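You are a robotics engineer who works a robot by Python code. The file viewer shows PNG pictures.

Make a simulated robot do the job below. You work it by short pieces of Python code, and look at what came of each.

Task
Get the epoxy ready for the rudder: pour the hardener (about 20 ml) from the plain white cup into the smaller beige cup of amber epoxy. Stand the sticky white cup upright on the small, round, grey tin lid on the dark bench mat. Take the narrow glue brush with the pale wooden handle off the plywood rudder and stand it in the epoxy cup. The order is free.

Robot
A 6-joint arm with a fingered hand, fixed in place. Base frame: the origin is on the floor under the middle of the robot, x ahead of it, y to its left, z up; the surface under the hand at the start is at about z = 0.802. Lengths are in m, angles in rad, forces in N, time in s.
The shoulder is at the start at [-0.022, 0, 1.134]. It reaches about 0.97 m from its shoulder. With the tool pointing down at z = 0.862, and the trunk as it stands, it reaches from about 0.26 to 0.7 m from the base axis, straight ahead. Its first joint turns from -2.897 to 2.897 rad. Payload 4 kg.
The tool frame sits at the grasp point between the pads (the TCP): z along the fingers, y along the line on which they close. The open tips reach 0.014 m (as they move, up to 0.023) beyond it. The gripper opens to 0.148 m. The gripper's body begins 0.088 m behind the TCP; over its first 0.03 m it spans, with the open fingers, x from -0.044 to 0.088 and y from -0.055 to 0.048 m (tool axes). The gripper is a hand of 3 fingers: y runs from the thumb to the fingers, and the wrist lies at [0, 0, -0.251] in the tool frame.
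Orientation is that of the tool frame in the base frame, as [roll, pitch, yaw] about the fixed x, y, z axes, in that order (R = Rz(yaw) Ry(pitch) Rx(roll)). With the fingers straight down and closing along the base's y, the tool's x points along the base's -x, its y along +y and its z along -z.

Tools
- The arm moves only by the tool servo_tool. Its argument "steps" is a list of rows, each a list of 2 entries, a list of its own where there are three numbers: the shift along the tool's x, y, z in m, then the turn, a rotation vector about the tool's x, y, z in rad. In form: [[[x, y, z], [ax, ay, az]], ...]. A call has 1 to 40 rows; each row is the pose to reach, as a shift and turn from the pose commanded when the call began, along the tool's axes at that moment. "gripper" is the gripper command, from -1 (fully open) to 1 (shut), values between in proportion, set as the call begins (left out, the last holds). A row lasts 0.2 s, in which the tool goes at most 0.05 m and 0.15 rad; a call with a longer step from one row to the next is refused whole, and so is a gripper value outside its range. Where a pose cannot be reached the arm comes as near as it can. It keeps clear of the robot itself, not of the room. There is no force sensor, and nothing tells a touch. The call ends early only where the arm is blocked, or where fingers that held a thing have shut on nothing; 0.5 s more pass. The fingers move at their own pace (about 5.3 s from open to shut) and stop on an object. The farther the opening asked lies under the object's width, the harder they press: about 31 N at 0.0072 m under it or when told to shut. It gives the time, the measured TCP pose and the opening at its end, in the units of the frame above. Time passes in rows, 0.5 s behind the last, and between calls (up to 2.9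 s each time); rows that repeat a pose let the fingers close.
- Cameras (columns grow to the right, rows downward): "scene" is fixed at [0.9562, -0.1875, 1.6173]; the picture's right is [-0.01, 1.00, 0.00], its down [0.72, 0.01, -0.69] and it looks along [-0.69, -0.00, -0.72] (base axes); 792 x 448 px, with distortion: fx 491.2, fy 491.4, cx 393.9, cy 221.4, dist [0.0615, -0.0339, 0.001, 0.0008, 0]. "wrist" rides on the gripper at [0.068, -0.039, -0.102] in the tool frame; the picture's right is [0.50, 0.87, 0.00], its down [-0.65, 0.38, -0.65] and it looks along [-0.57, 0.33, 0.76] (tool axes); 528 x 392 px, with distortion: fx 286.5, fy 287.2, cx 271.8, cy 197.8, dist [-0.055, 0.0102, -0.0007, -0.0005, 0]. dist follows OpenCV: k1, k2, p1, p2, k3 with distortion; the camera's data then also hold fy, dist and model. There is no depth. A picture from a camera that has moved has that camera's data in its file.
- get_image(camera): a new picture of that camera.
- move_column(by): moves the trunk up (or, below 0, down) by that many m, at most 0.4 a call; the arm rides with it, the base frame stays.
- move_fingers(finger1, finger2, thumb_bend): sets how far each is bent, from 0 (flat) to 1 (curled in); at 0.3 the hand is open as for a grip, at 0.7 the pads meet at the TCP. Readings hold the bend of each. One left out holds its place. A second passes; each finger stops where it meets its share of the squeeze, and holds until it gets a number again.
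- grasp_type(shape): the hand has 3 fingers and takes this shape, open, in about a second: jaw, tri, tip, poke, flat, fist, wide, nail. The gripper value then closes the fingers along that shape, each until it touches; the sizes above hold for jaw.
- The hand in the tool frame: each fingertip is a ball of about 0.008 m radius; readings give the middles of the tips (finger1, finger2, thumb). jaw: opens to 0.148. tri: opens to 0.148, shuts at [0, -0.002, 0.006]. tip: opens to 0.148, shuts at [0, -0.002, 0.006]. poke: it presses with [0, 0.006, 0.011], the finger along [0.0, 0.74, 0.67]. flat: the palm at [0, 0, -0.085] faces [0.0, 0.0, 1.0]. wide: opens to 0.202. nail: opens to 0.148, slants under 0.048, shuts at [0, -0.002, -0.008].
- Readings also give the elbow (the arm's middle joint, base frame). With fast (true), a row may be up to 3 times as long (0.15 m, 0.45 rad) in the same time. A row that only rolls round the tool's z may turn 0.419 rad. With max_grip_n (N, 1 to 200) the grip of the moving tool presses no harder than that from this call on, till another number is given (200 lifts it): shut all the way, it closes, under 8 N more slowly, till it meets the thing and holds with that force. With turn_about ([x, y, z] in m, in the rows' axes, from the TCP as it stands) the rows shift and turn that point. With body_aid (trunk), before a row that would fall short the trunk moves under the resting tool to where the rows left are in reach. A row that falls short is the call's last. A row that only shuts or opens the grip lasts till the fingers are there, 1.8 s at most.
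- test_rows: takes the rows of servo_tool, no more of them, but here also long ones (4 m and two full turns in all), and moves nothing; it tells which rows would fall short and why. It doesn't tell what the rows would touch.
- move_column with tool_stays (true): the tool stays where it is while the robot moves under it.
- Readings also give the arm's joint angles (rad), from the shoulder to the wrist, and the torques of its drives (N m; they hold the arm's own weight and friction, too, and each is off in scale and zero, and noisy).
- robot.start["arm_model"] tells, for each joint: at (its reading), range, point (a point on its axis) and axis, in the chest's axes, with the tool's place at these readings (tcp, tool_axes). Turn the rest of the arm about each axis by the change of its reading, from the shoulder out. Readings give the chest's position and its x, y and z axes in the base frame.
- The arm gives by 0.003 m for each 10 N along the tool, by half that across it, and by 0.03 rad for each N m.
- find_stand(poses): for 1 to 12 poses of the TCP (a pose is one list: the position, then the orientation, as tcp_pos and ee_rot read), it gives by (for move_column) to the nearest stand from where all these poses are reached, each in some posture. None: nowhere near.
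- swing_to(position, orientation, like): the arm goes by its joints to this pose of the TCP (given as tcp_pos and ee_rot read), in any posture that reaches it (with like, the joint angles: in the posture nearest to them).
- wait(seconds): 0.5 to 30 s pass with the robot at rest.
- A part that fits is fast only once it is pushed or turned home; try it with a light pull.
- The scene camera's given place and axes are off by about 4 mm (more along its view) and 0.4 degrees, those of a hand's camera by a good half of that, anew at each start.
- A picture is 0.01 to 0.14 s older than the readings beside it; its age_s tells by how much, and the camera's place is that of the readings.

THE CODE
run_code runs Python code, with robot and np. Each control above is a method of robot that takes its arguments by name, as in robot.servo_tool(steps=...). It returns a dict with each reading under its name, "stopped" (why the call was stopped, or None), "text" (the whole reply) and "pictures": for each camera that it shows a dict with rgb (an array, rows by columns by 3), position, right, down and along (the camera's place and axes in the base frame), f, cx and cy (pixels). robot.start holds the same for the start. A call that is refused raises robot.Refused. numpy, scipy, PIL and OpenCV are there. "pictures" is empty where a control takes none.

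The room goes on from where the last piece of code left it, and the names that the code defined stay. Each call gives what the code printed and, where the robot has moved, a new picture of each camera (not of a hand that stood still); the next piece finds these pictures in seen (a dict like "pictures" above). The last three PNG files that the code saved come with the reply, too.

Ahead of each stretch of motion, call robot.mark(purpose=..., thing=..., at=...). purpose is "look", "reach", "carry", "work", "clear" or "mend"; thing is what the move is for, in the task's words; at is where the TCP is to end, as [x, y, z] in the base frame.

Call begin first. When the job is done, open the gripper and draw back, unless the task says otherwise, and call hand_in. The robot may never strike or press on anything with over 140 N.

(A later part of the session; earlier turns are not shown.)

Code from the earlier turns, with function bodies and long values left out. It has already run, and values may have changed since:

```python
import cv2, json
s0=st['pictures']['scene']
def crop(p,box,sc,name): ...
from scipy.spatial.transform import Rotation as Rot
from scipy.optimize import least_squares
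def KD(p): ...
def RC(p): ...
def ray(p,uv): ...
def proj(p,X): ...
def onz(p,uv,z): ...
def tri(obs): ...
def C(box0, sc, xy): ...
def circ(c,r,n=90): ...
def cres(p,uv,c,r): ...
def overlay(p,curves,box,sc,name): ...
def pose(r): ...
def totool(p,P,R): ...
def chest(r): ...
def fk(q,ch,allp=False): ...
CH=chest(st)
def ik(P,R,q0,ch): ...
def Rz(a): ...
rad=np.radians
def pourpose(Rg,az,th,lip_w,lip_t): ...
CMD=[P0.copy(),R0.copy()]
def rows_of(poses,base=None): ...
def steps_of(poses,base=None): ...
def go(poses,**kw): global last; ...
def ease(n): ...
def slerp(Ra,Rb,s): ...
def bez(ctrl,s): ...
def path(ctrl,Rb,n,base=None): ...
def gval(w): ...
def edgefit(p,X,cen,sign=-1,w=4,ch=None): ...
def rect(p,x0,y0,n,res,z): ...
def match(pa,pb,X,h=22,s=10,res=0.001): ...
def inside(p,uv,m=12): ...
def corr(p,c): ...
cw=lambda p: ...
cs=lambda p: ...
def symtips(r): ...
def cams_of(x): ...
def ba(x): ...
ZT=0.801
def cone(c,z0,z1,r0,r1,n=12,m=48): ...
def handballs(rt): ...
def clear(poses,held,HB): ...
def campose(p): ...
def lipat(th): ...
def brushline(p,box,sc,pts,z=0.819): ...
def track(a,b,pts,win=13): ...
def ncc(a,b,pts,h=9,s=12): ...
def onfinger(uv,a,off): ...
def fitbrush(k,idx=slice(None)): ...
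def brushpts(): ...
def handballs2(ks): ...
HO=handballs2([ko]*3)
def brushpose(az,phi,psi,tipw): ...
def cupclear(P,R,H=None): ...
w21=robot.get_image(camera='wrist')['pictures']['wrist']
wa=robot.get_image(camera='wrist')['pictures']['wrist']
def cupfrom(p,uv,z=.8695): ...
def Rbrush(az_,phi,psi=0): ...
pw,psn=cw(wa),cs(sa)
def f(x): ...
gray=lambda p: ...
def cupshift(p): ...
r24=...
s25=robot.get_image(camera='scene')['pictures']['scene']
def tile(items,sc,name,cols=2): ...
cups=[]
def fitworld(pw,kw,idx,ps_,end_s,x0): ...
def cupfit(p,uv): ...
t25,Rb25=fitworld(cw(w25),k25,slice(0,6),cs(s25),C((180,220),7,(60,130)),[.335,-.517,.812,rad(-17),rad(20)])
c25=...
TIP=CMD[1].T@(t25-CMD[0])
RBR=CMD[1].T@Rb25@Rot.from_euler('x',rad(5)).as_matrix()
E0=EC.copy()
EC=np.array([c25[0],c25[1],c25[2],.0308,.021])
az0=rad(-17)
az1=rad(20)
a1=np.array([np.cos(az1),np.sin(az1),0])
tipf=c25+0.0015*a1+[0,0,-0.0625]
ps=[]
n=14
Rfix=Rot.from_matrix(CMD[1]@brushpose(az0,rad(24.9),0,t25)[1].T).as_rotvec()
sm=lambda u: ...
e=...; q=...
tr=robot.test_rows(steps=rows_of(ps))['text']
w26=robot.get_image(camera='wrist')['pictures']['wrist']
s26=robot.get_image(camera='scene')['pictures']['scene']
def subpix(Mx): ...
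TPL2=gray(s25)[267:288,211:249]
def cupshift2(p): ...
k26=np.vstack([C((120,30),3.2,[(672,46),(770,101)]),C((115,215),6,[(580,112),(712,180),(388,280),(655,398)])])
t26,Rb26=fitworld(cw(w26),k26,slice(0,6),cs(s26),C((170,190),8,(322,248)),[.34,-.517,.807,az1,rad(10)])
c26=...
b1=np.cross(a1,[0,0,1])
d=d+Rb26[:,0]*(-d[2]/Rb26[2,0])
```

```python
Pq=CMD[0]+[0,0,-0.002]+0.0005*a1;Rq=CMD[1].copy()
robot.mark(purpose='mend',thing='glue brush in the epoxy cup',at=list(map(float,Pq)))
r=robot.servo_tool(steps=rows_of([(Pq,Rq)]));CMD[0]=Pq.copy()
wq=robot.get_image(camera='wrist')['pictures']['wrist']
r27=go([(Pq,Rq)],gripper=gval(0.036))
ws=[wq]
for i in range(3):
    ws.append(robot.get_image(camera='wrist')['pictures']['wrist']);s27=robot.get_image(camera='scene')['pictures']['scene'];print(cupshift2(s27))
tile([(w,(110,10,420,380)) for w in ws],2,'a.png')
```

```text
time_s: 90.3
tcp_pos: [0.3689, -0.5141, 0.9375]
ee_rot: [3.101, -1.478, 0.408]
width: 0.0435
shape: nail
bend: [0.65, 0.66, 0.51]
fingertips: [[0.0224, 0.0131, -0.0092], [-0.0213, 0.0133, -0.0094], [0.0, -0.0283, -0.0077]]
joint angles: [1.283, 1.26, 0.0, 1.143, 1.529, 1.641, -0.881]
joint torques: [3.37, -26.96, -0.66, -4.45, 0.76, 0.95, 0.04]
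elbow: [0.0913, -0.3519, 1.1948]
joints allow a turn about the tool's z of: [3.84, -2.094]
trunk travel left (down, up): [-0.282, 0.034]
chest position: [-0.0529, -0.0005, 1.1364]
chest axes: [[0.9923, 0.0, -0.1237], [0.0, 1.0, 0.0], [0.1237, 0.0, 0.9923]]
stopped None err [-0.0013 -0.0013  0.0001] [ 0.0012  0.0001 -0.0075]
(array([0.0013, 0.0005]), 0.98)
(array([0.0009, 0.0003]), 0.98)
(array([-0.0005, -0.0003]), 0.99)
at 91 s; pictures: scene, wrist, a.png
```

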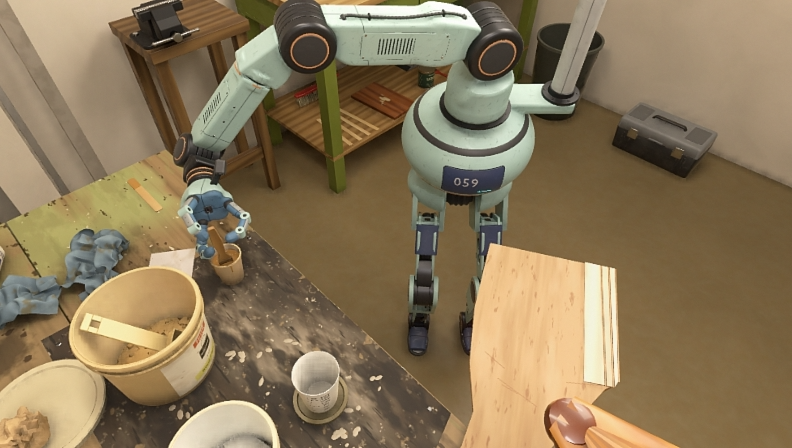

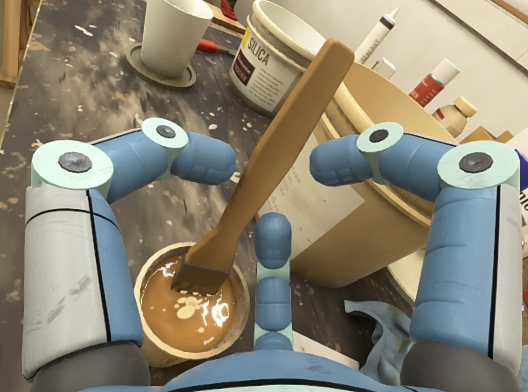

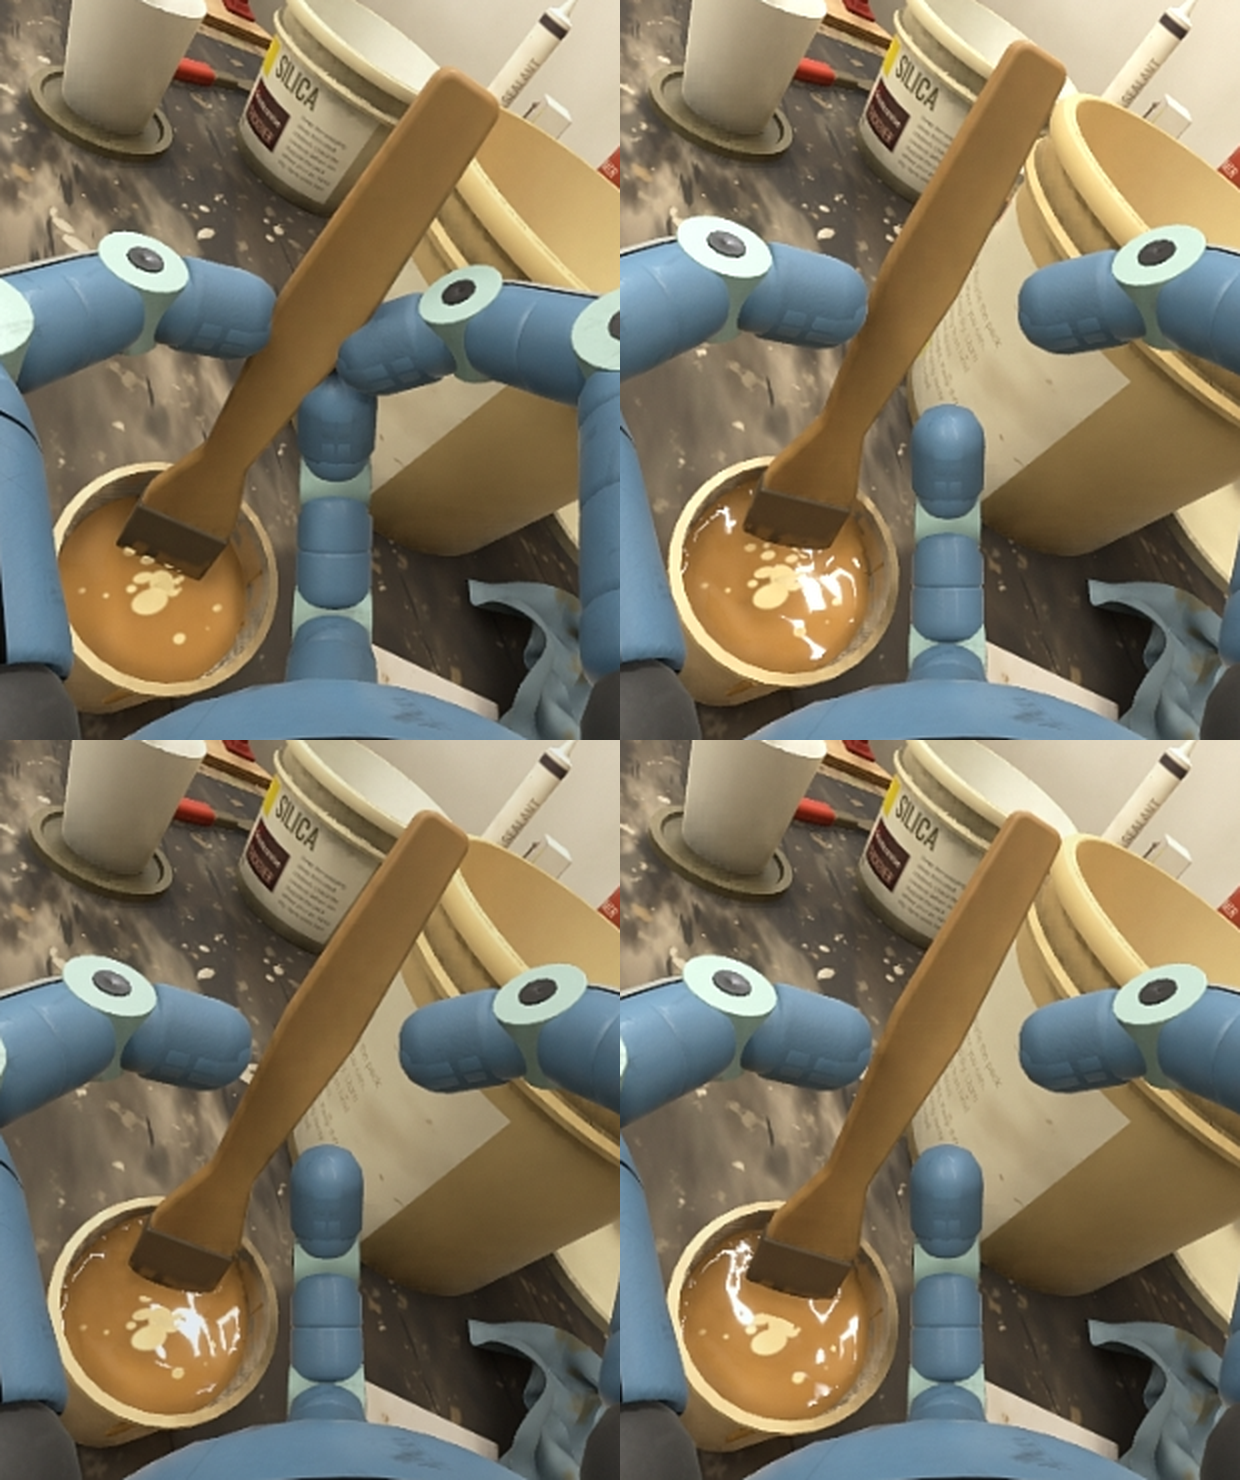

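```python
ws2=[];ss2=[]
for i in range(2):
    ws2.append(robot.get_image(camera='wrist')['pictures']['wrist']);ss2.append(robot.get_image(camera='scene')['pictures']['scene']);print(cupshift2(ss2[-1]))
tile([(w,(110,10,420,380)) for w in ws2],2.5,'a.png');tile([(s,(180,195,270,305)) for s in ss2],8,'b.png')
```

```text
(array([0.0259, 0.0047]), 0.93)
(array([0.0276, 0.0047]), 0.93)
at 95 s; pictures: a.png, b.png
```

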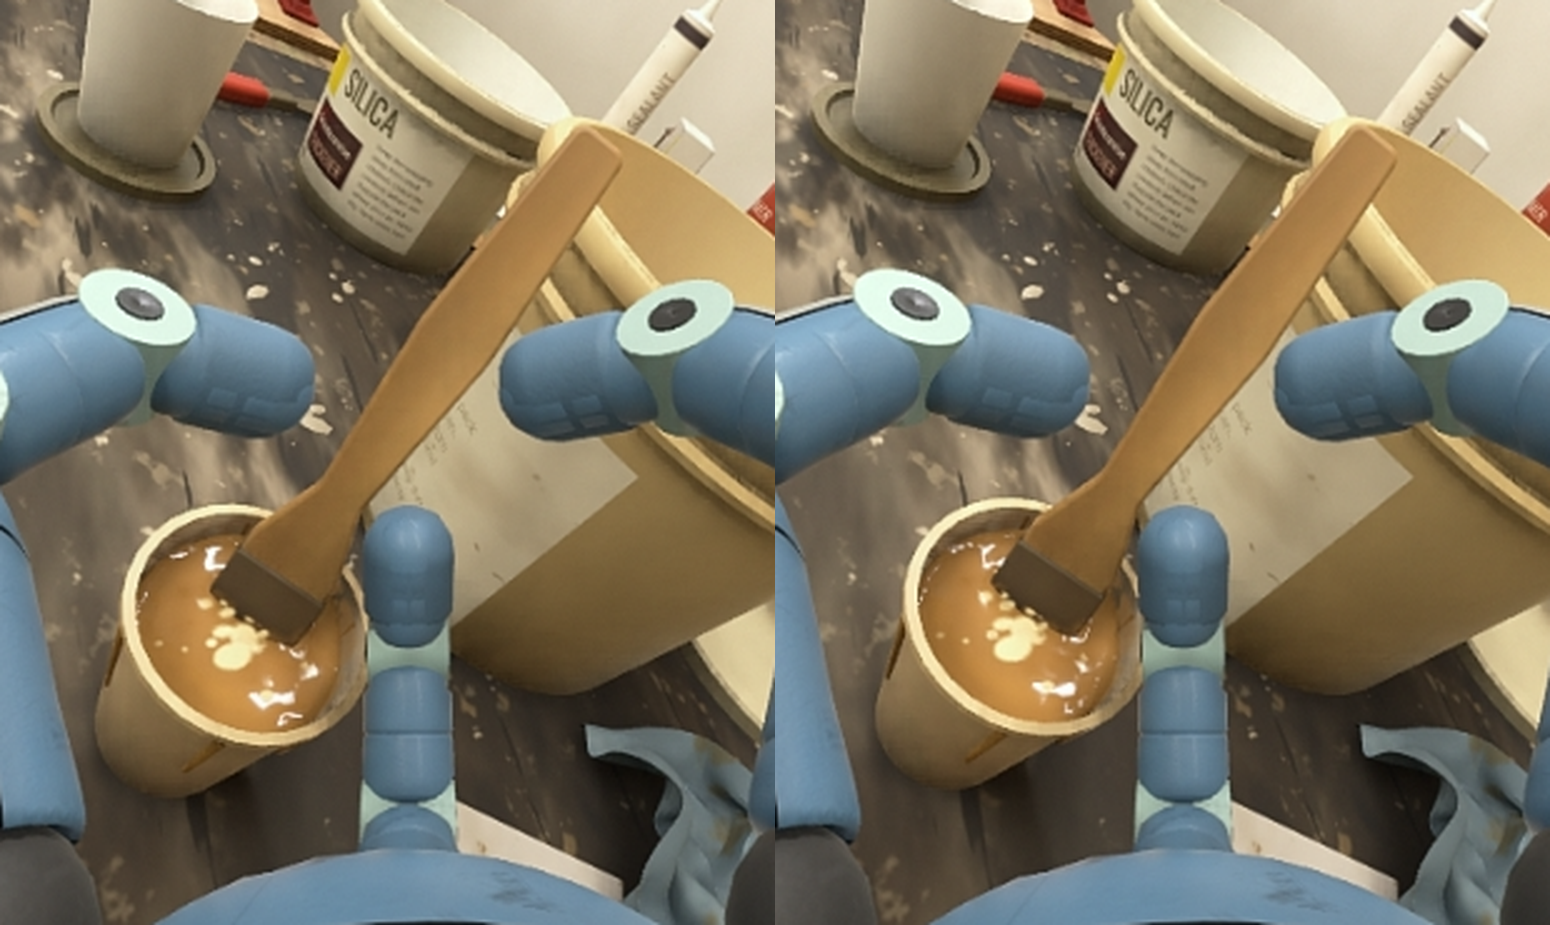

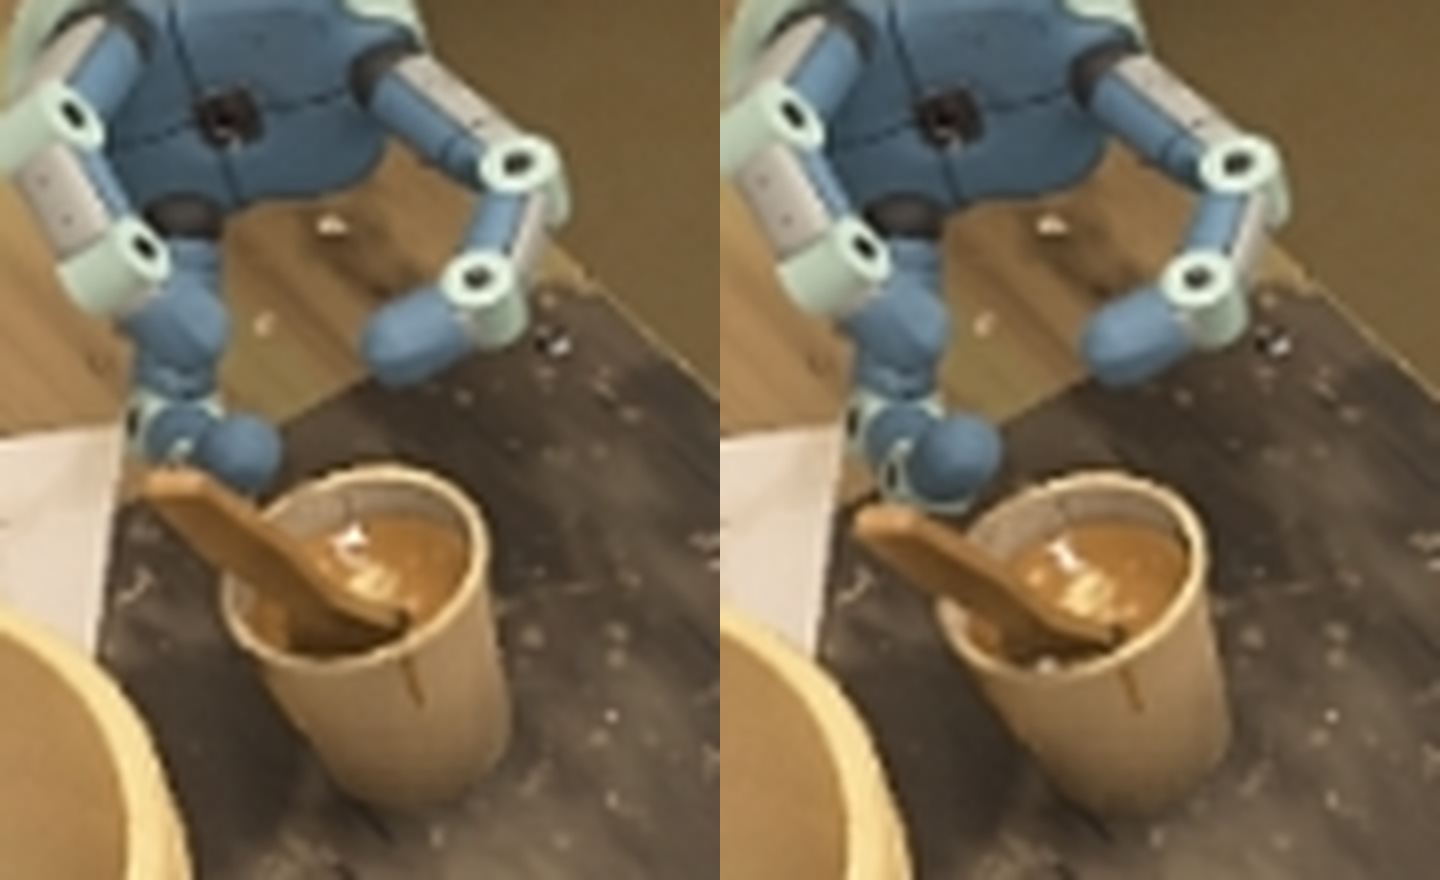

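```python
cref=cups[5].copy()
ks=[C((110,10),2.5,[(578,126),(625,152),(322,478),(362,510),(237,551),(324,604)]),C((110,10),2.5,[(580,124),(625,150),(328,470),(368,502),(245,543),(332,595)])]
es=C((180,195),8,[(180,488),(165,522)]);rel=[];axs=[];erel=[]
for w_,s_,k_,e_ in zip(ws2,ss2,ks,es):
    t_,R_=fitworld(cw(w_),k_,slice(0,6),cs(s_),e_,[.355,-.515,.806,rad(5),rad(23)]);c_=cref+np.r_[cupshift2(s_)[0],0]
    rel.append(t_+R_[:,0]*.173-c_);axs.append(R_[:,0]);erel.append(onz(psn,e_,.980)-c_)
rel=np.mean(rel,0);axb=np.mean(axs,0);erel=np.mean(erel,0);azb=np.arctan2(axb[1],axb[0]);print(rel,erel,np.degrees(azb))
if not(.04<rel[0]<.07 and abs(rel[1])<.02 and .085<rel[2]<.105): rel=np.array([.055,.003,.095]);azb=rad(3)
def endpix(p,pred):
    x0,y0=np.int32(np.round(pred))-8;I=p['rgb'][y0:y0+20,x0:x0+20].astype(float)
    mk=(I[...,0]>95)&(I[...,0]-I[...,2]>62)&(I[...,1]/(I[...,0]+1)<.71)
    n_,lab,stt,_=cv2.connectedComponentsWithStats(mk.astype(np.uint8))
    if n_<2 or stt[1:,4].max()<15: return None
    yy,xx=np.nonzero(lab==1+stt[1:,4].argmax());s_=-.8*xx-.6*yy;k=s_>s_.max()-4
    return np.array([x0+xx[k].mean(),y0+yy[k].mean()])
chk=[endpix(s_,e_) for s_,e_ in zip(ss2,es)];print(chk,es);useend=chk[1] is not None and np.linalg.norm(chk[1]-es[1])<2.5
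Rg=Rbrush(azb,rad(42));ang=Rot.from_matrix(CMD[1].T@Rg).magnitude();n=int(np.ceil(ang/.145+.7))
wts=np.ones(n);wts[[0,-1]]=.65;fr=np.cumsum(wts)/wts.sum();dl=np.r_[cupshift2(ss2[1])[0],0]
sd=robot.get_image(camera='scene')['pictures']['scene'];d,sc=cupshift2(sd);d=np.r_[d,0];v=(d-dl)/3.1;print('shift',d,sc,'v',v)
assert sc>.7 and np.linalg.norm(v)<.013
cn=cref+d;dev=np.zeros(3);e_=endpix(sd,proj(psn,cn+erel)) if useend else None
if e_ is not None: dev=np.clip(onz(psn,e_+es[1]-chk[1],.980)-cn-erel,-.014,.014)*[.4,.8,0]
print('dev',dev)
Pg=cn+rel+dev+v*(1.35+.2*n)+Rg@np.array([0,.007,.0095])
hb=Pg+HO[:54,:3]@Rg.T;rb=np.linalg.norm(hb[:,:2]-[.521,-.594],axis=1);gapb=(np.hypot(np.maximum(rb-.098,0),np.maximum(hb[:,2]-.934,0))-.004-HO[:54,3]).min();print('target',Pg,'bucket gap',gapb)
if gapb>-.001:
    robot.mark(purpose='mend',thing='glue brush in the epoxy cup',at=list(map(float,Pg)))
    Pa,Ra=CMD[0].copy(),CMD[1].copy()
    r28=go([(bez([Pa,Pg-.04*Rg[:,2],Pg],s),slerp(Ra,Rg,s)) for s in fr],gripper=gval(0.046))
    r29=go([(Pg,Rg)],gripper=1.0,max_grip_n=9)
    se=robot.get_image(camera='scene')['pictures']['scene'];print(cupshift2(se))
    tile([(s,(170,205,270,315)) for s in (sd,se)],7,'b.png')
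else: crop(sd,(170,205,270,315),8,'b.png')
crop(robot.get_image(camera='wrist')['pictures']['wrist'],(60,0,460,392),2.6,'a.png')
```

```text
tip [ 0.3443 -0.5154  0.8087] side,lean,twist [ 0.947  26.8913  3.7216] 1.6347797312444996
tip [ 0.3456 -0.5157  0.81  ] side,lean,twist [ 0.9109 28.2703  4.5466] 1.5005586266375701
[0.059  0.0032 0.0932] [0.0706 0.007  0.1105] 3.2220983454024528
[array([200.4286, 257.2857]), array([201.6154, 262.0769])] [[202.0625 255.5625]
 [200.1875 259.8125]]
shift [0.0503 0.008  0.    ] 0.85 v [0.0073 0.0011 0.    ]
dev [0. 0. 0.]
target [ 0.4746 -0.5117  0.9563] bucket gap -0.007612052841514922
at 98 s; pictures: b.png, a.png
```

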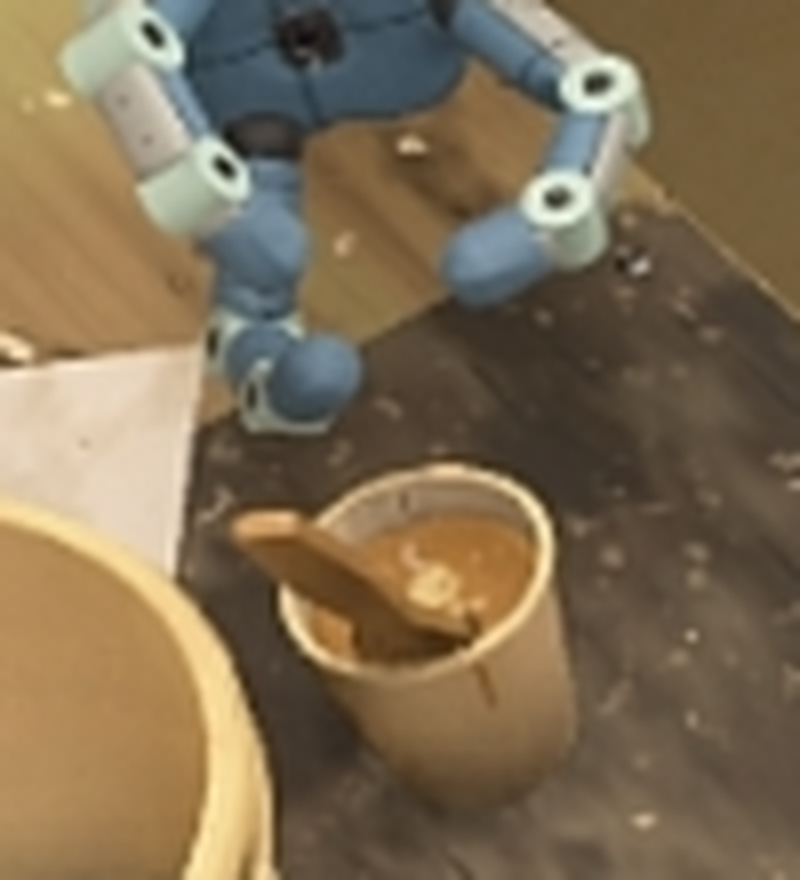

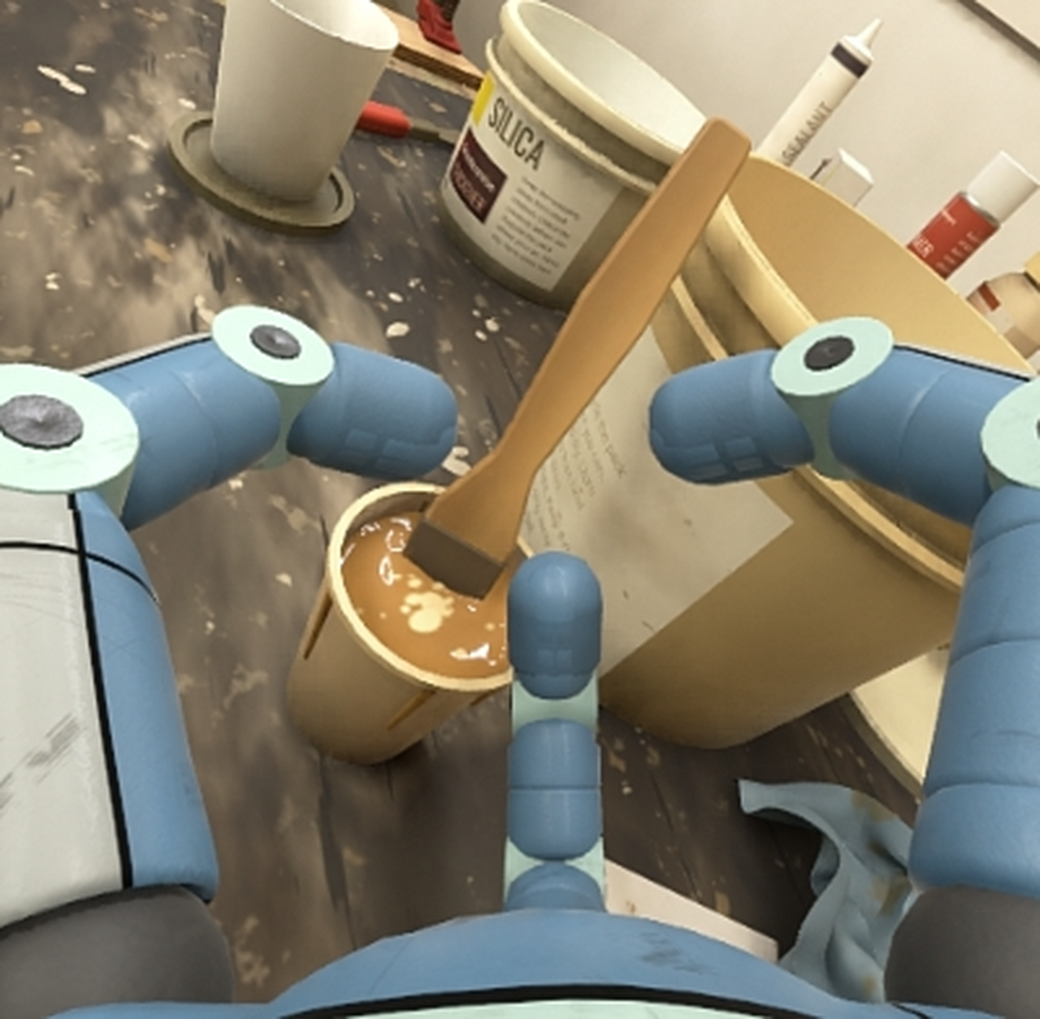

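```python
gx,gy=np.meshgrid(np.arange(-38,39),np.arange(-38,39),indexing='ij');gr=np.hypot(gx,gy);ga=np.degrees(np.arctan2(gy,gx))%360
KR=(np.exp(-((gr-29.3)/1.4)**2)-.6*np.exp(-((gr-33.5)/1.4)**2)*29.3/33.5-.4*np.exp(-((gr-25)/1.4)**2)*29.3/25)*((ga>20)&(ga<250));KR=(KR/np.abs(KR).sum()*2).astype(np.float32)
def findcup(p,guess,h=35,z=.8695):
    I=rect(cs(p),guess[0]-(h+38)*.001,guess[1]-(h+38)*.001,(2*(h+38)+1,)*2,.001,z).astype(np.float32)[...,:2].mean(2)
    j,i,sc=subpix(cv2.matchTemplate(I,KR,cv2.TM_CCORR));return np.array([guess[0]+(i-h)*.001,guess[1]+(j-h)*.001,z]),round(float(sc),1)
print(findcup(s0,E0),findcup(s25,cref),findcup(sd,cn))
# bucket rim from the scene picture and its foot
bf=onz(cs(s0),np.array([(240,782),(270,802),(310,810),(345,803),(380,783),(410,755),(425,730)])/2-.25,ZT)
bc=least_squares(lambda x:np.linalg.norm(bf[:,:2]-x[:2],axis=1)-x[2],[.52,-.59,.085]).x
br=np.array([(139,670),(160,605),(220,555),(300,532),(360,542),(400,580),(408,620),(390,675),(340,725),(260,752),(190,742),(150,710)])/2-.25
brim=least_squares(lambda x:np.r_[cres(cs(s0),br,x[:3],x[3]),(x[:2]-bc[:2])/.001],[.52,-.59,.94,.1]).x;print('bucket',bc,brim)
azc=rad(-25);Rc=Rbrush(azc,rad(35));ac=np.array([np.cos(azc),np.sin(azc),0])
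Ps=np.array([.428,-.505,.870])-.058*ac+.029*Rc[:,1]
robot.mark(purpose='mend',thing='epoxy cup',at=list(map(float,Ps+.055*ac-[0,0,.028])))
r30=robot.move_fingers(finger1=.585,finger2=.585,thumb_bend=.33);print(r30['time_s'],r30['fingertips'],r30['bend'])
se=robot.get_image(camera='scene')['pictures']['scene'];ce,sc=findcup(se,cn+[.028,.004,0]);print(ce,sc)
if sc>15 and ce[0]>.408 and ce[1]>-.515:
    Pa,Ra=CMD[0].copy(),CMD[1].copy();ang=Rot.from_matrix(Ra.T@Rc).magnitude();n=int(np.ceil(ang/.145+1));wts=np.ones(n);wts[[0,-1]]=.5;fr=np.cumsum(wts)/wts.sum()
    r31=go([(bez([Pa,[Ps[0]-.005,Ps[1],.92],Ps],s),slerp(Ra,Rc,s)) for s in fr])
sf=robot.get_image(camera='scene')['pictures']['scene'];cf,sc=findcup(sf,ce);print(cf,sc)
wf=robot.get_image(camera='wrist')['pictures']['wrist']
sg=robot.get_image(camera='scene')['pictures']['scene'];cg,sc=findcup(sg,ce);print(cg,sc)
tile([(s,(160,225,270,335)) for s in (se,sg)],7,'b.png');crop(wf,(0,0,528,392),2.3,'a.png')
```

```text
(array([ 0.2639, -0.4947,  0.8695]), 74.0) (array([ 0.3392, -0.5186,  0.8695]), 48.0) (array([ 0.3899, -0.5121,  0.8695]), 86.8)
bucket [ 0.5221 -0.5922  0.0838] [ 0.5223 -0.5924  0.9394  0.1016]
99.4 [[0.0173, 0.0099, -0.0048], [-0.0163, 0.0099, -0.0049], [-0.0003, -0.0524, -0.0002]] [0.68, 0.68, 0.37]
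[ 0.4043 -0.5092  0.8695] 80.2
[ 0.4042 -0.5092  0.8695] 81.2
[ 0.4065 -0.5087  0.8695] 80.3
at 100 s; pictures: scene, wrist, b.png, a.png
```

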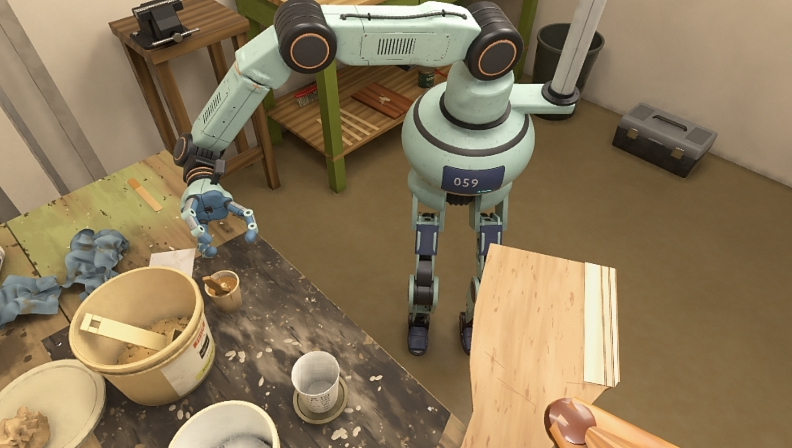

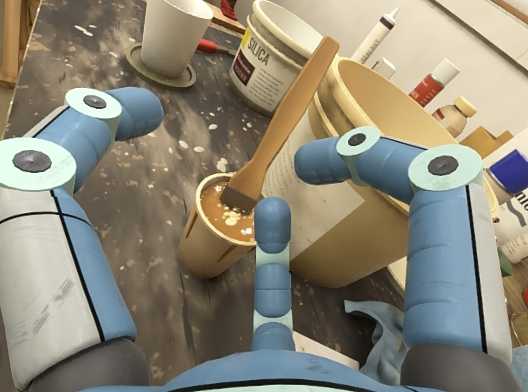

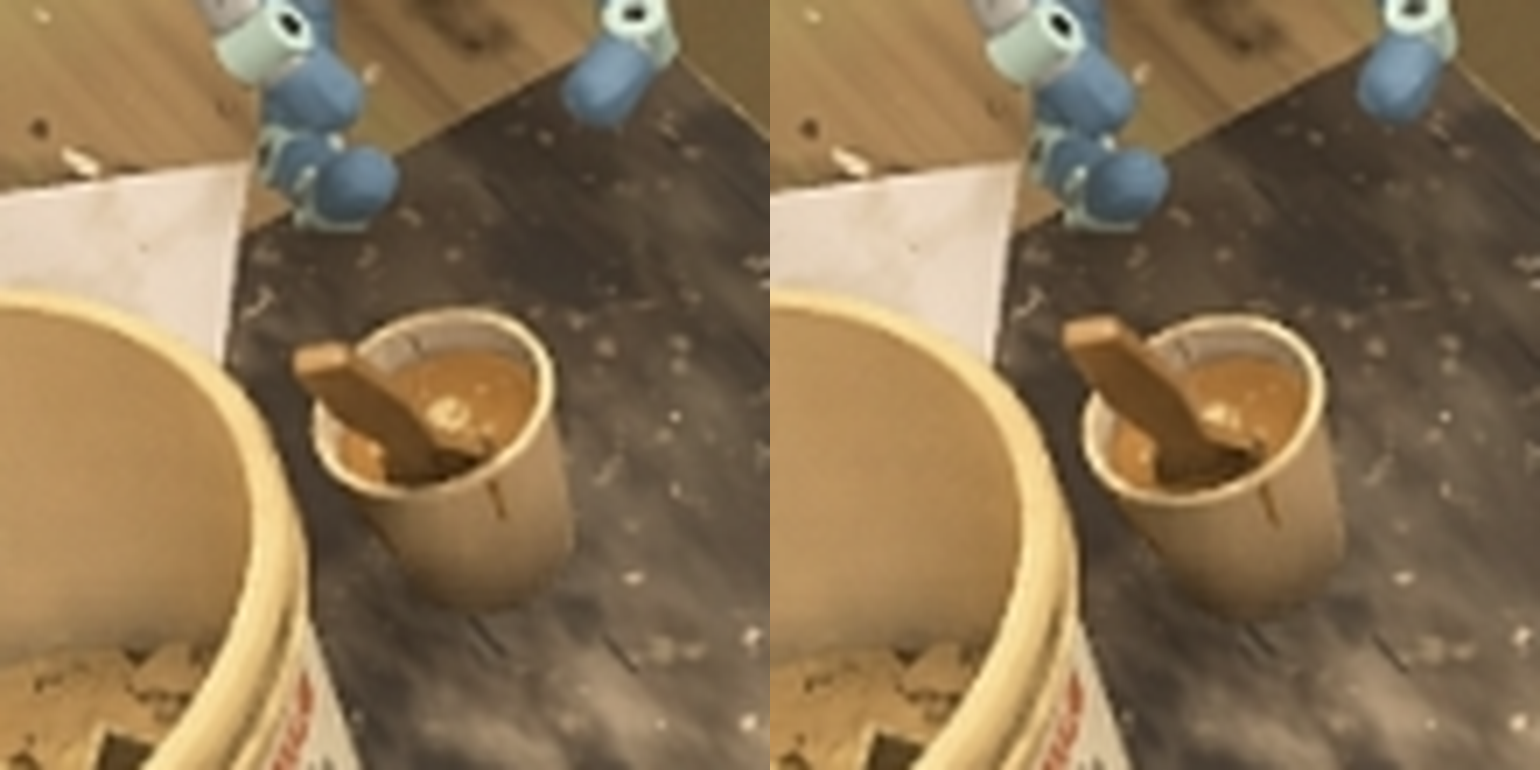

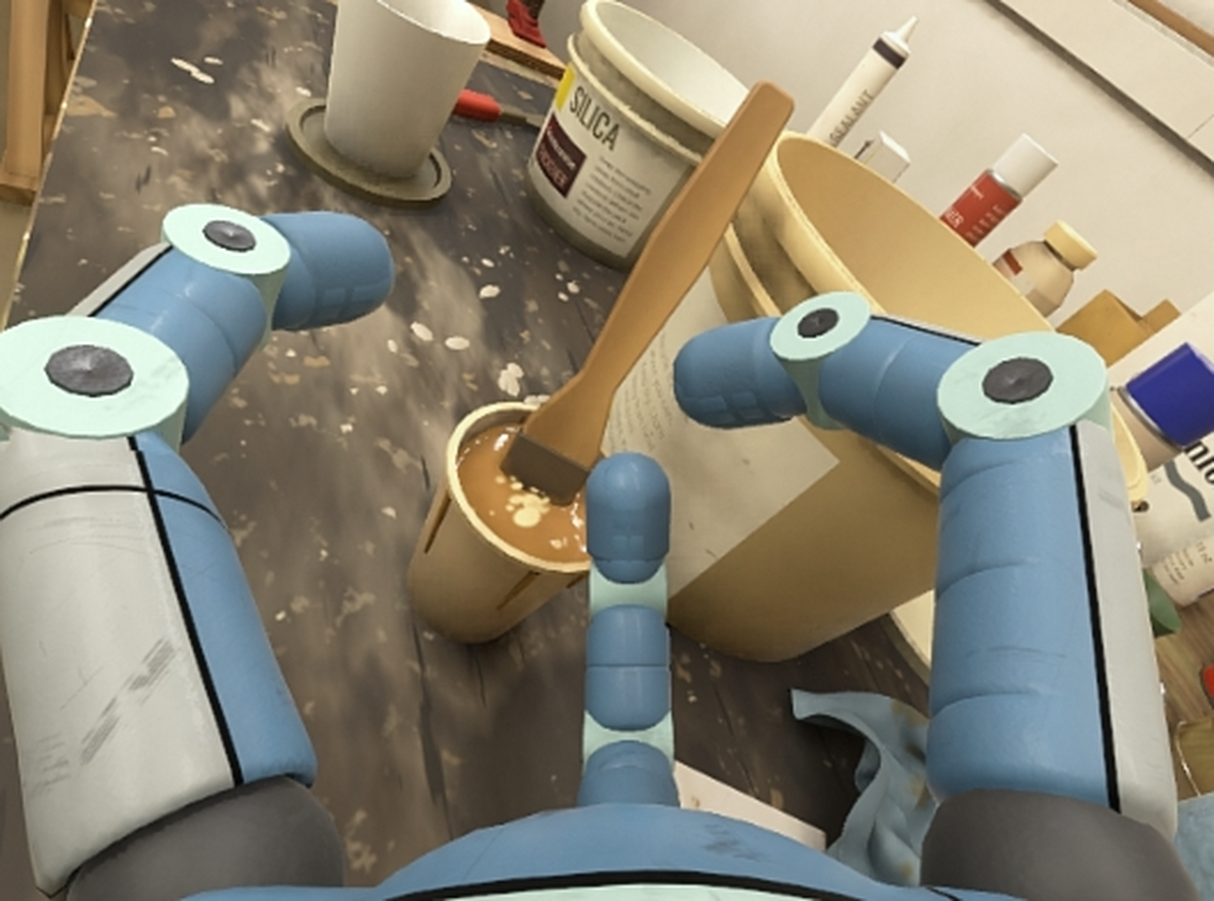

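```python
BC=brim[:2]
def clampb(c,dv):
    for s in np.linspace(1,0,21):
        if np.linalg.norm((c+dv*s)[:2]-BC)>=.124: break
    return c+dv*s
def hb_from(ft):
    ks=[]
    for t in np.array(ft):
        r_=np.hypot(t[0],t[1]);ks.append([[.04,-.09,.013],[min(.072,.05+.45*r_),-.046,.013],[r_+.014,t[2]-.015,.0115],[r_,t[2],.009]])
    return handballs2(ks)
def gaps(P,R,H):
    h=P+H[:,:3]@R.T;rb=np.linalg.norm(h[:,:2]-BC,axis=1)
    return (np.hypot(np.maximum(rb-np.interp(h[:,2],[.8,.9,.94],[.084,.096,.102]),0),np.maximum(h[:,2]-.94,0))-H[:,3]).min(),(h[:,2]-H[:,3]).min()-ZT
scene=lambda:robot.get_image(camera='scene')['pictures']['scene'];wrist=lambda:robot.get_image(camera='wrist')['pictures']['wrist']
v0=np.array([.0072,.0012,0]);c0,sc=findcup(scene(),cg+[.01,0,0]);print(c0,sc);assert sc>25
cp=clampb(c0,v0*4);azc=float(np.clip(np.arctan2(*(BC-cp[:2])[::-1])+rad(19),rad(-32),rad(-15)));Rc=Rbrush(azc,rad(35));ac=np.array([np.cos(azc),np.sin(azc),0])
Ps=clampb(c0,v0*2.3)-.055*ac+.029*Rc[:,1];Ps[2]=.868
robot.mark(purpose='mend',thing='epoxy cup',at=list(map(float,np.r_[(cp+.029*Rc[:,1])[:2],.841])))
Pa,Ra=CMD[0].copy(),CMD[1].copy();ang=Rot.from_matrix(Ra.T@Rc).magnitude();n=int(np.ceil(ang/.145+1));wts=np.ones(n);wts[[0,-1]]=.5;fr=np.cumsum(wts)/wts.sum()
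r31=go([(bez([Pa,[Ps[0]-.005,Ps[1],.92],Ps],s),slerp(Ra,Rc,s)) for s in fr]);el=.2*n+.75
ft=np.array(r31['fingertips']);gp_=lambda ft:ft[:2,1].min()-ft[2,1]-.016
for k in range(2):
    if gp_(ft)<.067:
        r31=robot.move_fingers(finger1=.55-.03*k,finger2=.55-.03*k,thumb_bend=.3-.03*k);ft=np.array(r31['fingertips']);el+=1.1;print(ft,r31['bend'])
sh=scene();c1,sc=findcup(sh,cp);v=(c1-c0)/el;print(c1,sc,v,'gap',gp_(ft))
cq=c1+v*1.2 if np.linalg.norm(c1[:2]-BC)<.126 and np.linalg.norm(v)<.004 else clampb(c1,v*1.2)
yc=max(ft[:2,1].min()-.008-.029-.006,(ft[:2,1].min()+ft[2,1])/2-.001);zc=(ft[:2,2].mean()+ft[2,2])/2
Pg=np.r_[cq[:2],.842]+.002*ac-Rc@np.array([0,yc,zc]);g=gaps(Pg,Rc,hb_from(ft));print('target',Pg,yc,zc,g)
if sc>25 and gp_(ft)>=.065 and min(g)>.002:
    r32=go(path([Pg-.03*ac+[0,0,.008],Pg],Rc,4))
    wh=wrist()
    r33=robot.move_fingers(finger1=.7,finger2=.7,thumb_bend=.7);print(r33['text']);crop(wh,(0,0,528,392),2,'c.png')
si=scene();print(findcup(si,c1));tile([(s,(160,225,280,345)) for s in (sh,si)],6.5,'b.png');crop(wrist(),(0,0,528,392),2.3,'a.png')
```

```text
[ 0.4271 -0.5022  0.8695] 81.6
time_s: 105.3
tcp_pos: [0.3774, -0.4987, 0.8662]
ee_rot: [-3.133, -0.955, -0.508]
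width: 0.0815
shape: fingers
bend: [0.58, 0.58, 0.36]
fingertips: [[0.0264, 0.0148, 0.0057], [-0.0255, 0.0152, 0.0066], [-0.0005, -0.0783, 0.0059]]
joint angles: [1.045, 0.855, 0.0, 1.932, 2.393, 0.784, -1.225]
joint torques: [1.86, -23.29, -1.05, -3.06, 0.19, 0.94, 0.05]
elbow: [0.1582, -0.2654, 1.3274]
joints allow a turn about the tool's z of: [4.189, -1.745]
trunk travel left (down, up): [-0.282, 0.034]
chest position: [-0.053, -0.0005, 1.1364]
chest axes: [[0.9923, 0.0, -0.1237], [0.0, 1.0, 0.0001], [0.1237, 0.0, 0.9923]]
stopped None err [ 0.0008  0.0005 -0.0018] [0.0067 0.0019 0.0011]
[ 0.4431 -0.4972  0.8695] 85.4 [0.0068 0.0021 0.    ] gap 0.07709999999999999
target [ 0.427  -0.5205  0.8455] -0.028200000000000003 0.006025 (np.float64(-0.0021440980806192774), np.float64(0.006782333385319639))
(array([ 0.4441, -0.4968,  0.8695]), 90.5)
at 106 s; pictures: scene, wrist, b.png, a.png
```

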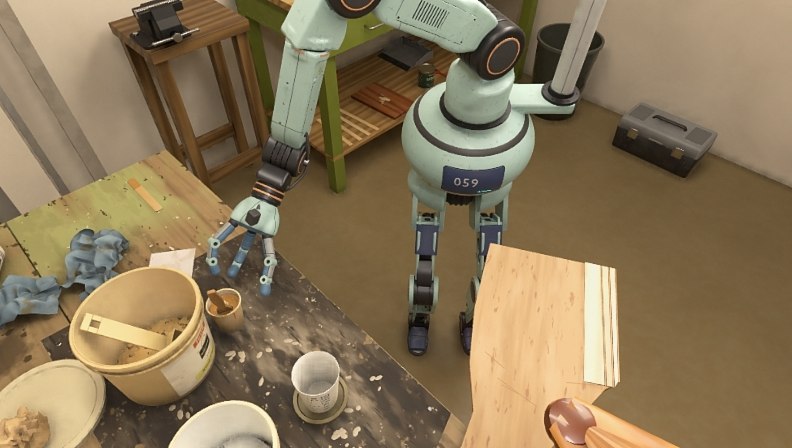

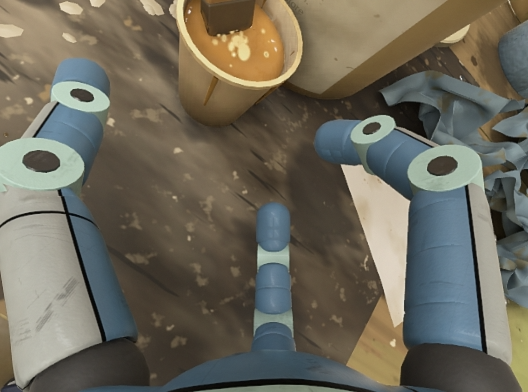

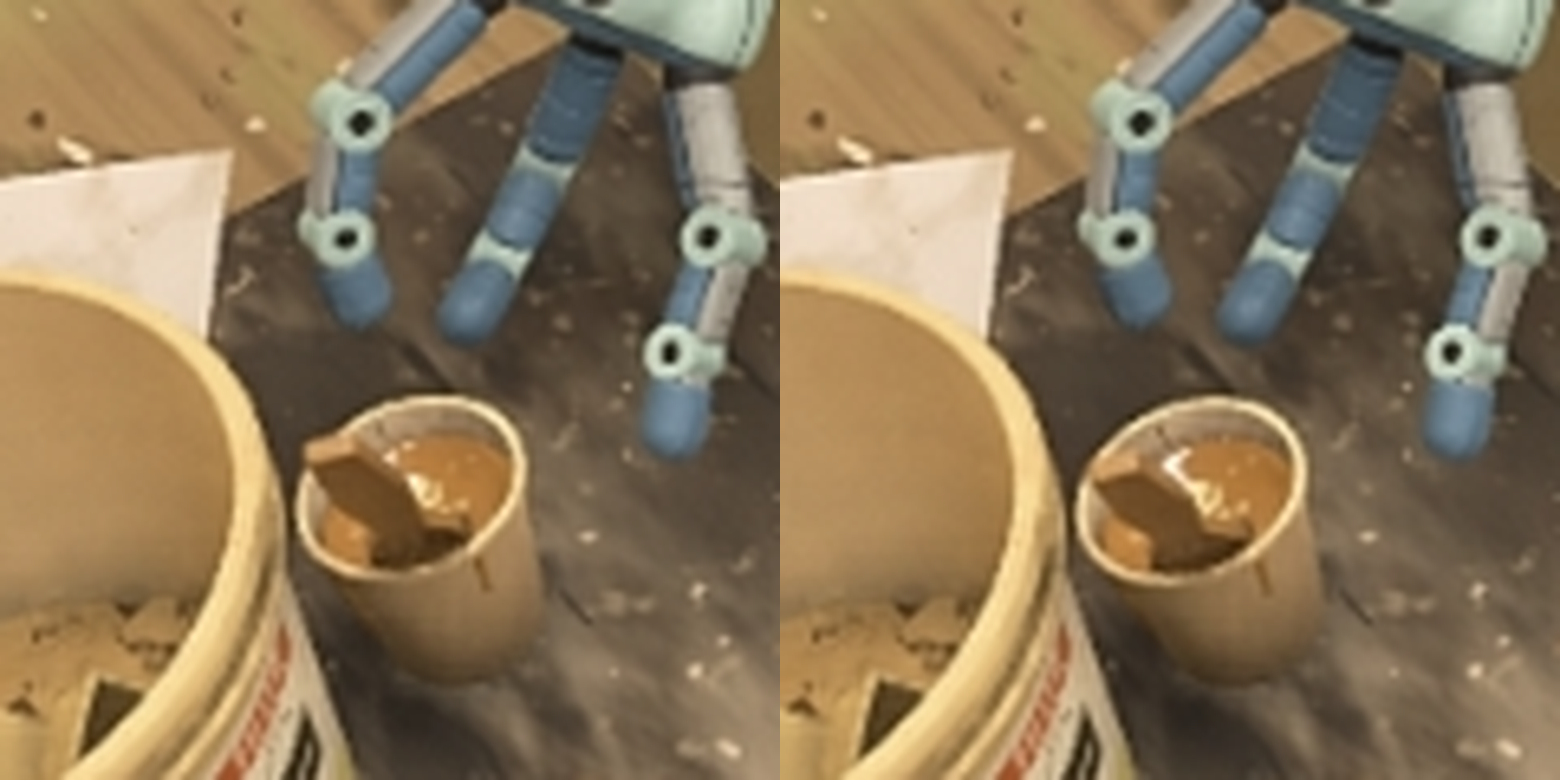

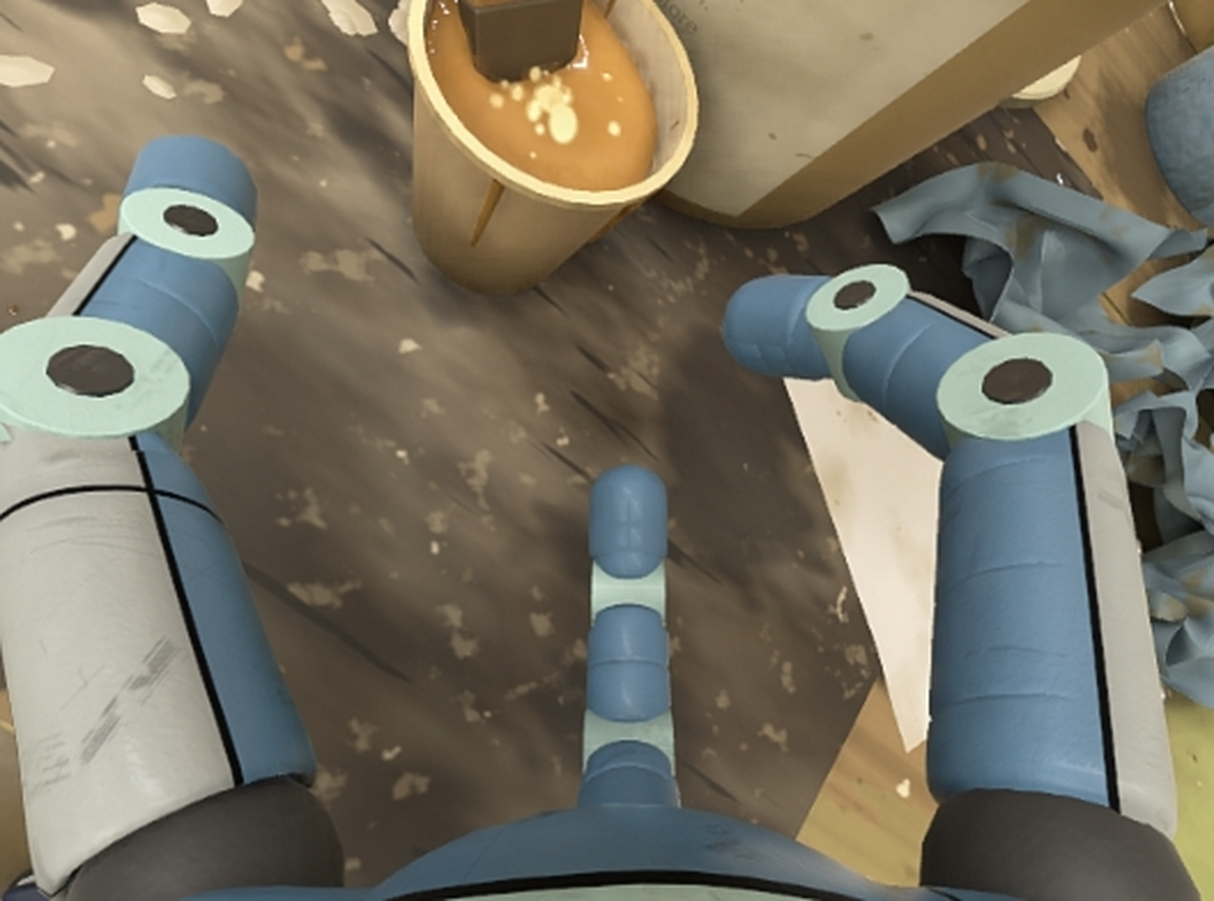

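```python
def advance(c,t,v):
    c=c.copy()
    for _ in range(10):
        c=c+v*t/10;d_=c[:2]-BC;n_=np.linalg.norm(d_)
        if n_<.122: c[:2]=BC+d_*.122/n_
    return c
def wristpath(qa,qb,ctrl,fr):
    out=[];q=qa.copy()
    for s in fr:
        q=q.copy();q[4:]=qa[4:]+(qb[4:]-qa[4:])*s;Pt=bez(ctrl,s)
        for it in range(4):
            p0=fk(q,CH)[0];J=np.array([(fk(q+1e-4*np.eye(7)[i],CH)[0]-p0)/1e-4 for i in(0,1,3)]).T;q[[0,1,3]]+=np.linalg.solve(J,Pt-p0)
        out.append((Pt,fk(q,CH)[1]))
    return out
v0=.0072*np.array([np.cos(rad(22)),np.sin(rad(22)),0]);cl_=findcup(si,c1)[0]
sj=scene();c0,sc=findcup(sj,cl_+[.01,.005,0]);print(c0,sc);assert sc>25
cp=advance(c0,5.5,v0);azc=float(np.arctan2(*(BC-cp[:2])[::-1])-rad(6));Rc=Rbrush(azc,rad(31));ac=np.array([np.cos(azc),np.sin(azc),0])
Ps=advance(c0,4.2,v0)-.062*ac+.028*Rc[:,1];Ps[2]=.868
qa=np.array(r31['joint angles']);qb,e=ik(Ps,Rc,[.7,.9,0,1.8,.7,-.7,.7],CH)
for n in range(13,22):
    wts=np.ones(n);wts[[0,-1]]=.4;wts[[1,-2]]=.8;ps=wristpath(qa,qb,[CMD[0],[CMD[0][0]+.005,Ps[1]-.02,.90],Ps],np.cumsum(wts)/wts.sum());ps[-1]=(Ps,Rc)
    if steps_of(ps)[1]<.148: break
tr=robot.test_rows(steps=rows_of(ps))['text'];print(np.degrees(azc),qb,e,n,steps_of(ps),tr)
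if tr.startswith('every') and e<1e-3:
    robot.mark(purpose='mend',thing='epoxy cup',at=list(map(float,np.r_[(cp+.024*Rc[:,1])[:2],.847])))
    r32=go(ps);ft=np.array(r32['fingertips'])
    sh=scene();c1,sc=findcup(sh,cp);v=(c1-c0)/(.2*n+1.4);print(c1,sc,v)
    zc=ft[:,2].mean();at=lambda t,yc:np.r_[(c1+v*t)[:2],.844]-Rc@np.array([0,yc,zc])
    Pg=at(1.45,-.022);H=hb_from(ft);g=np.minimum(gaps(Pg,Rc,H),gaps(at(1.05,-.030),Rc,H));print('target',Pg,g)
    if r32['stopped'] is None and sc>25 and min(g)>.001 and np.linalg.norm(pose(r32)[0]-Ps)<.005:
        d0=CMD[0]-at(.25,-.030);dl_=Rc[:,1]*(d0@Rc[:,1]);df=d0-dl_
        ps=[(at(.45,-.030)+.85*df+.5*dl_,Rc),(at(.65,-.030)+.52*df,Rc),(at(.85,-.030)+.2*df,Rc),(at(1.05,-.027)+.03*df,Rc),(Pg,Rc)]
        r33=go(ps)
        r34=robot.move_fingers(finger1=.63,finger2=.68,thumb_bend=.7);print(r34['text']);last=r34
        crop(wrist(),(0,0,528,392),2,'c.png')
si=scene();print(findcup(si,cp));tile([(s,(170,235,310,375)) for s in (sj,si)],5.5,'b.png');crop(wrist(),(0,0,528,392),2.3,'a.png')
```

```text
[ 0.4667 -0.488   0.8695] 83.5
-86.42434686674878 [ 0.3877  0.8978  0.      1.7183  1.4115 -0.8596  1.1034] 3.894244519736643e-08 13 (np.float64(0.013477697465942861), 0.1429713212792454) every row is in reach
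fingertips at the last pose, as now bent (base frame): [[0.447, -0.432, 0.887], [0.445, -0.406, 0.843], [0.544, -0.411, 0.866]]
time_s: 112.6
tcp_pos: [0.461, -0.4138, 0.8692]
ee_rot: [-3.132, -1.03, -1.515]
width: 0.0862
shape: fingers
bend: [0.58, 0.58, 0.34]
fingertips: [[0.0264, 0.0148, 0.0057], [-0.0255, 0.0152, 0.0066], [-0.0005, -0.0835, 0.004]]
joint angles: [0.393, 0.897, 0.0, 1.721, 1.403, -0.857, 1.112]
joint torques: [1.05, -23.65, -0.98, -3.33, -0.62, -0.95, 0.1]
elbow: [0.2922, -0.1204, 1.2996]
joints allow a turn about the tool's z of: [1.92, -4.014]
trunk travel left (down, up): [-0.282, 0.034]
chest position: [-0.053, -0.0005, 1.1364]
chest axes: [[0.9923, 0.0, -0.1237], [0.0, 1.0, 0.0], [0.1237, 0.0, 0.9923]]
stopped None err [-0.     -0.0012  0.0012] [ 0.     -0.0049  0.0016]
[ 0.4898 -0.4783  0.8695] 77.3 [0.0058 0.0024 0.    ]
target [ 0.4759 -0.4714  0.8468] [0.0173 0.0062]
time_s: 114.1
tcp_pos: [0.4746, -0.4728, 0.8461]
ee_rot: [3.14, -1.029, -1.51]
width: 0.0862
shape: fingers
bend: [0.58, 0.58, 0.34]
fingertips: [[0.0264, 0.0148, 0.0057], [-0.0255, 0.0152, 0.0066], [-0.0005, -0.0835, 0.004]]
joint angles: [0.476, 1.011, 0.0, 1.534, 1.398, -0.801, 1.018]
joint torques: [1.68, -26.31, -0.77, -3.51, -0.61, -0.87, 0.16]
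elbow: [0.2951, -0.1542, 1.2615]
joints allow a turn about the tool's z of: [1.92, -4.014]
trunk travel left (down, up): [-0.282, 0.034]
chest position: [-0.0529, -0.0005, 1.1364]
chest axes: [[0.9923, 0.0, -0.1238], [0.0, 1.0, 0.0], [0.1238, 0.0, 0.9923]]
stopped None err [-0.0013 -0.0014 -0.0007] [ 0.0007  0.0009 -0.003 ]
time_s: 115.4
tcp_pos: [0.4747, -0.4726, 0.8464]
ee_rot: [3.141, -1.03, -1.508]
width: 0.0524
shape: fingers
bend: [0.63, 0.61, 0.53]
fingertips: [[0.0196, 0.0117, 0.0067], [-0.0208, 0.0118, 0.0081], [0.0008, -0.053, 0.0096]]
joint angles: [0.476, 1.009, 0.0, 1.536, 1.395, -0.801, 1.019]
joint torques: [1.89, -25.8, -0.99, -3.29, -0.46, -1.01, -0.01]
elbow: [0.2956, -0.1532, 1.262]
trunk travel left (down, up): [-0.282, 0.034]
chest position: [-0.0529, -0.0005, 1.1364]
chest axes: [[0.9923, 0.0, -0.1238], [0.0, 1.0, 0.0], [0.1238, 0.0, 0.9923]]
(array([ 0.4918, -0.472 ,  0.8695]), 50.4)
at 117 s; pictures: scene, wrist, c.png, b.png, a.png
```

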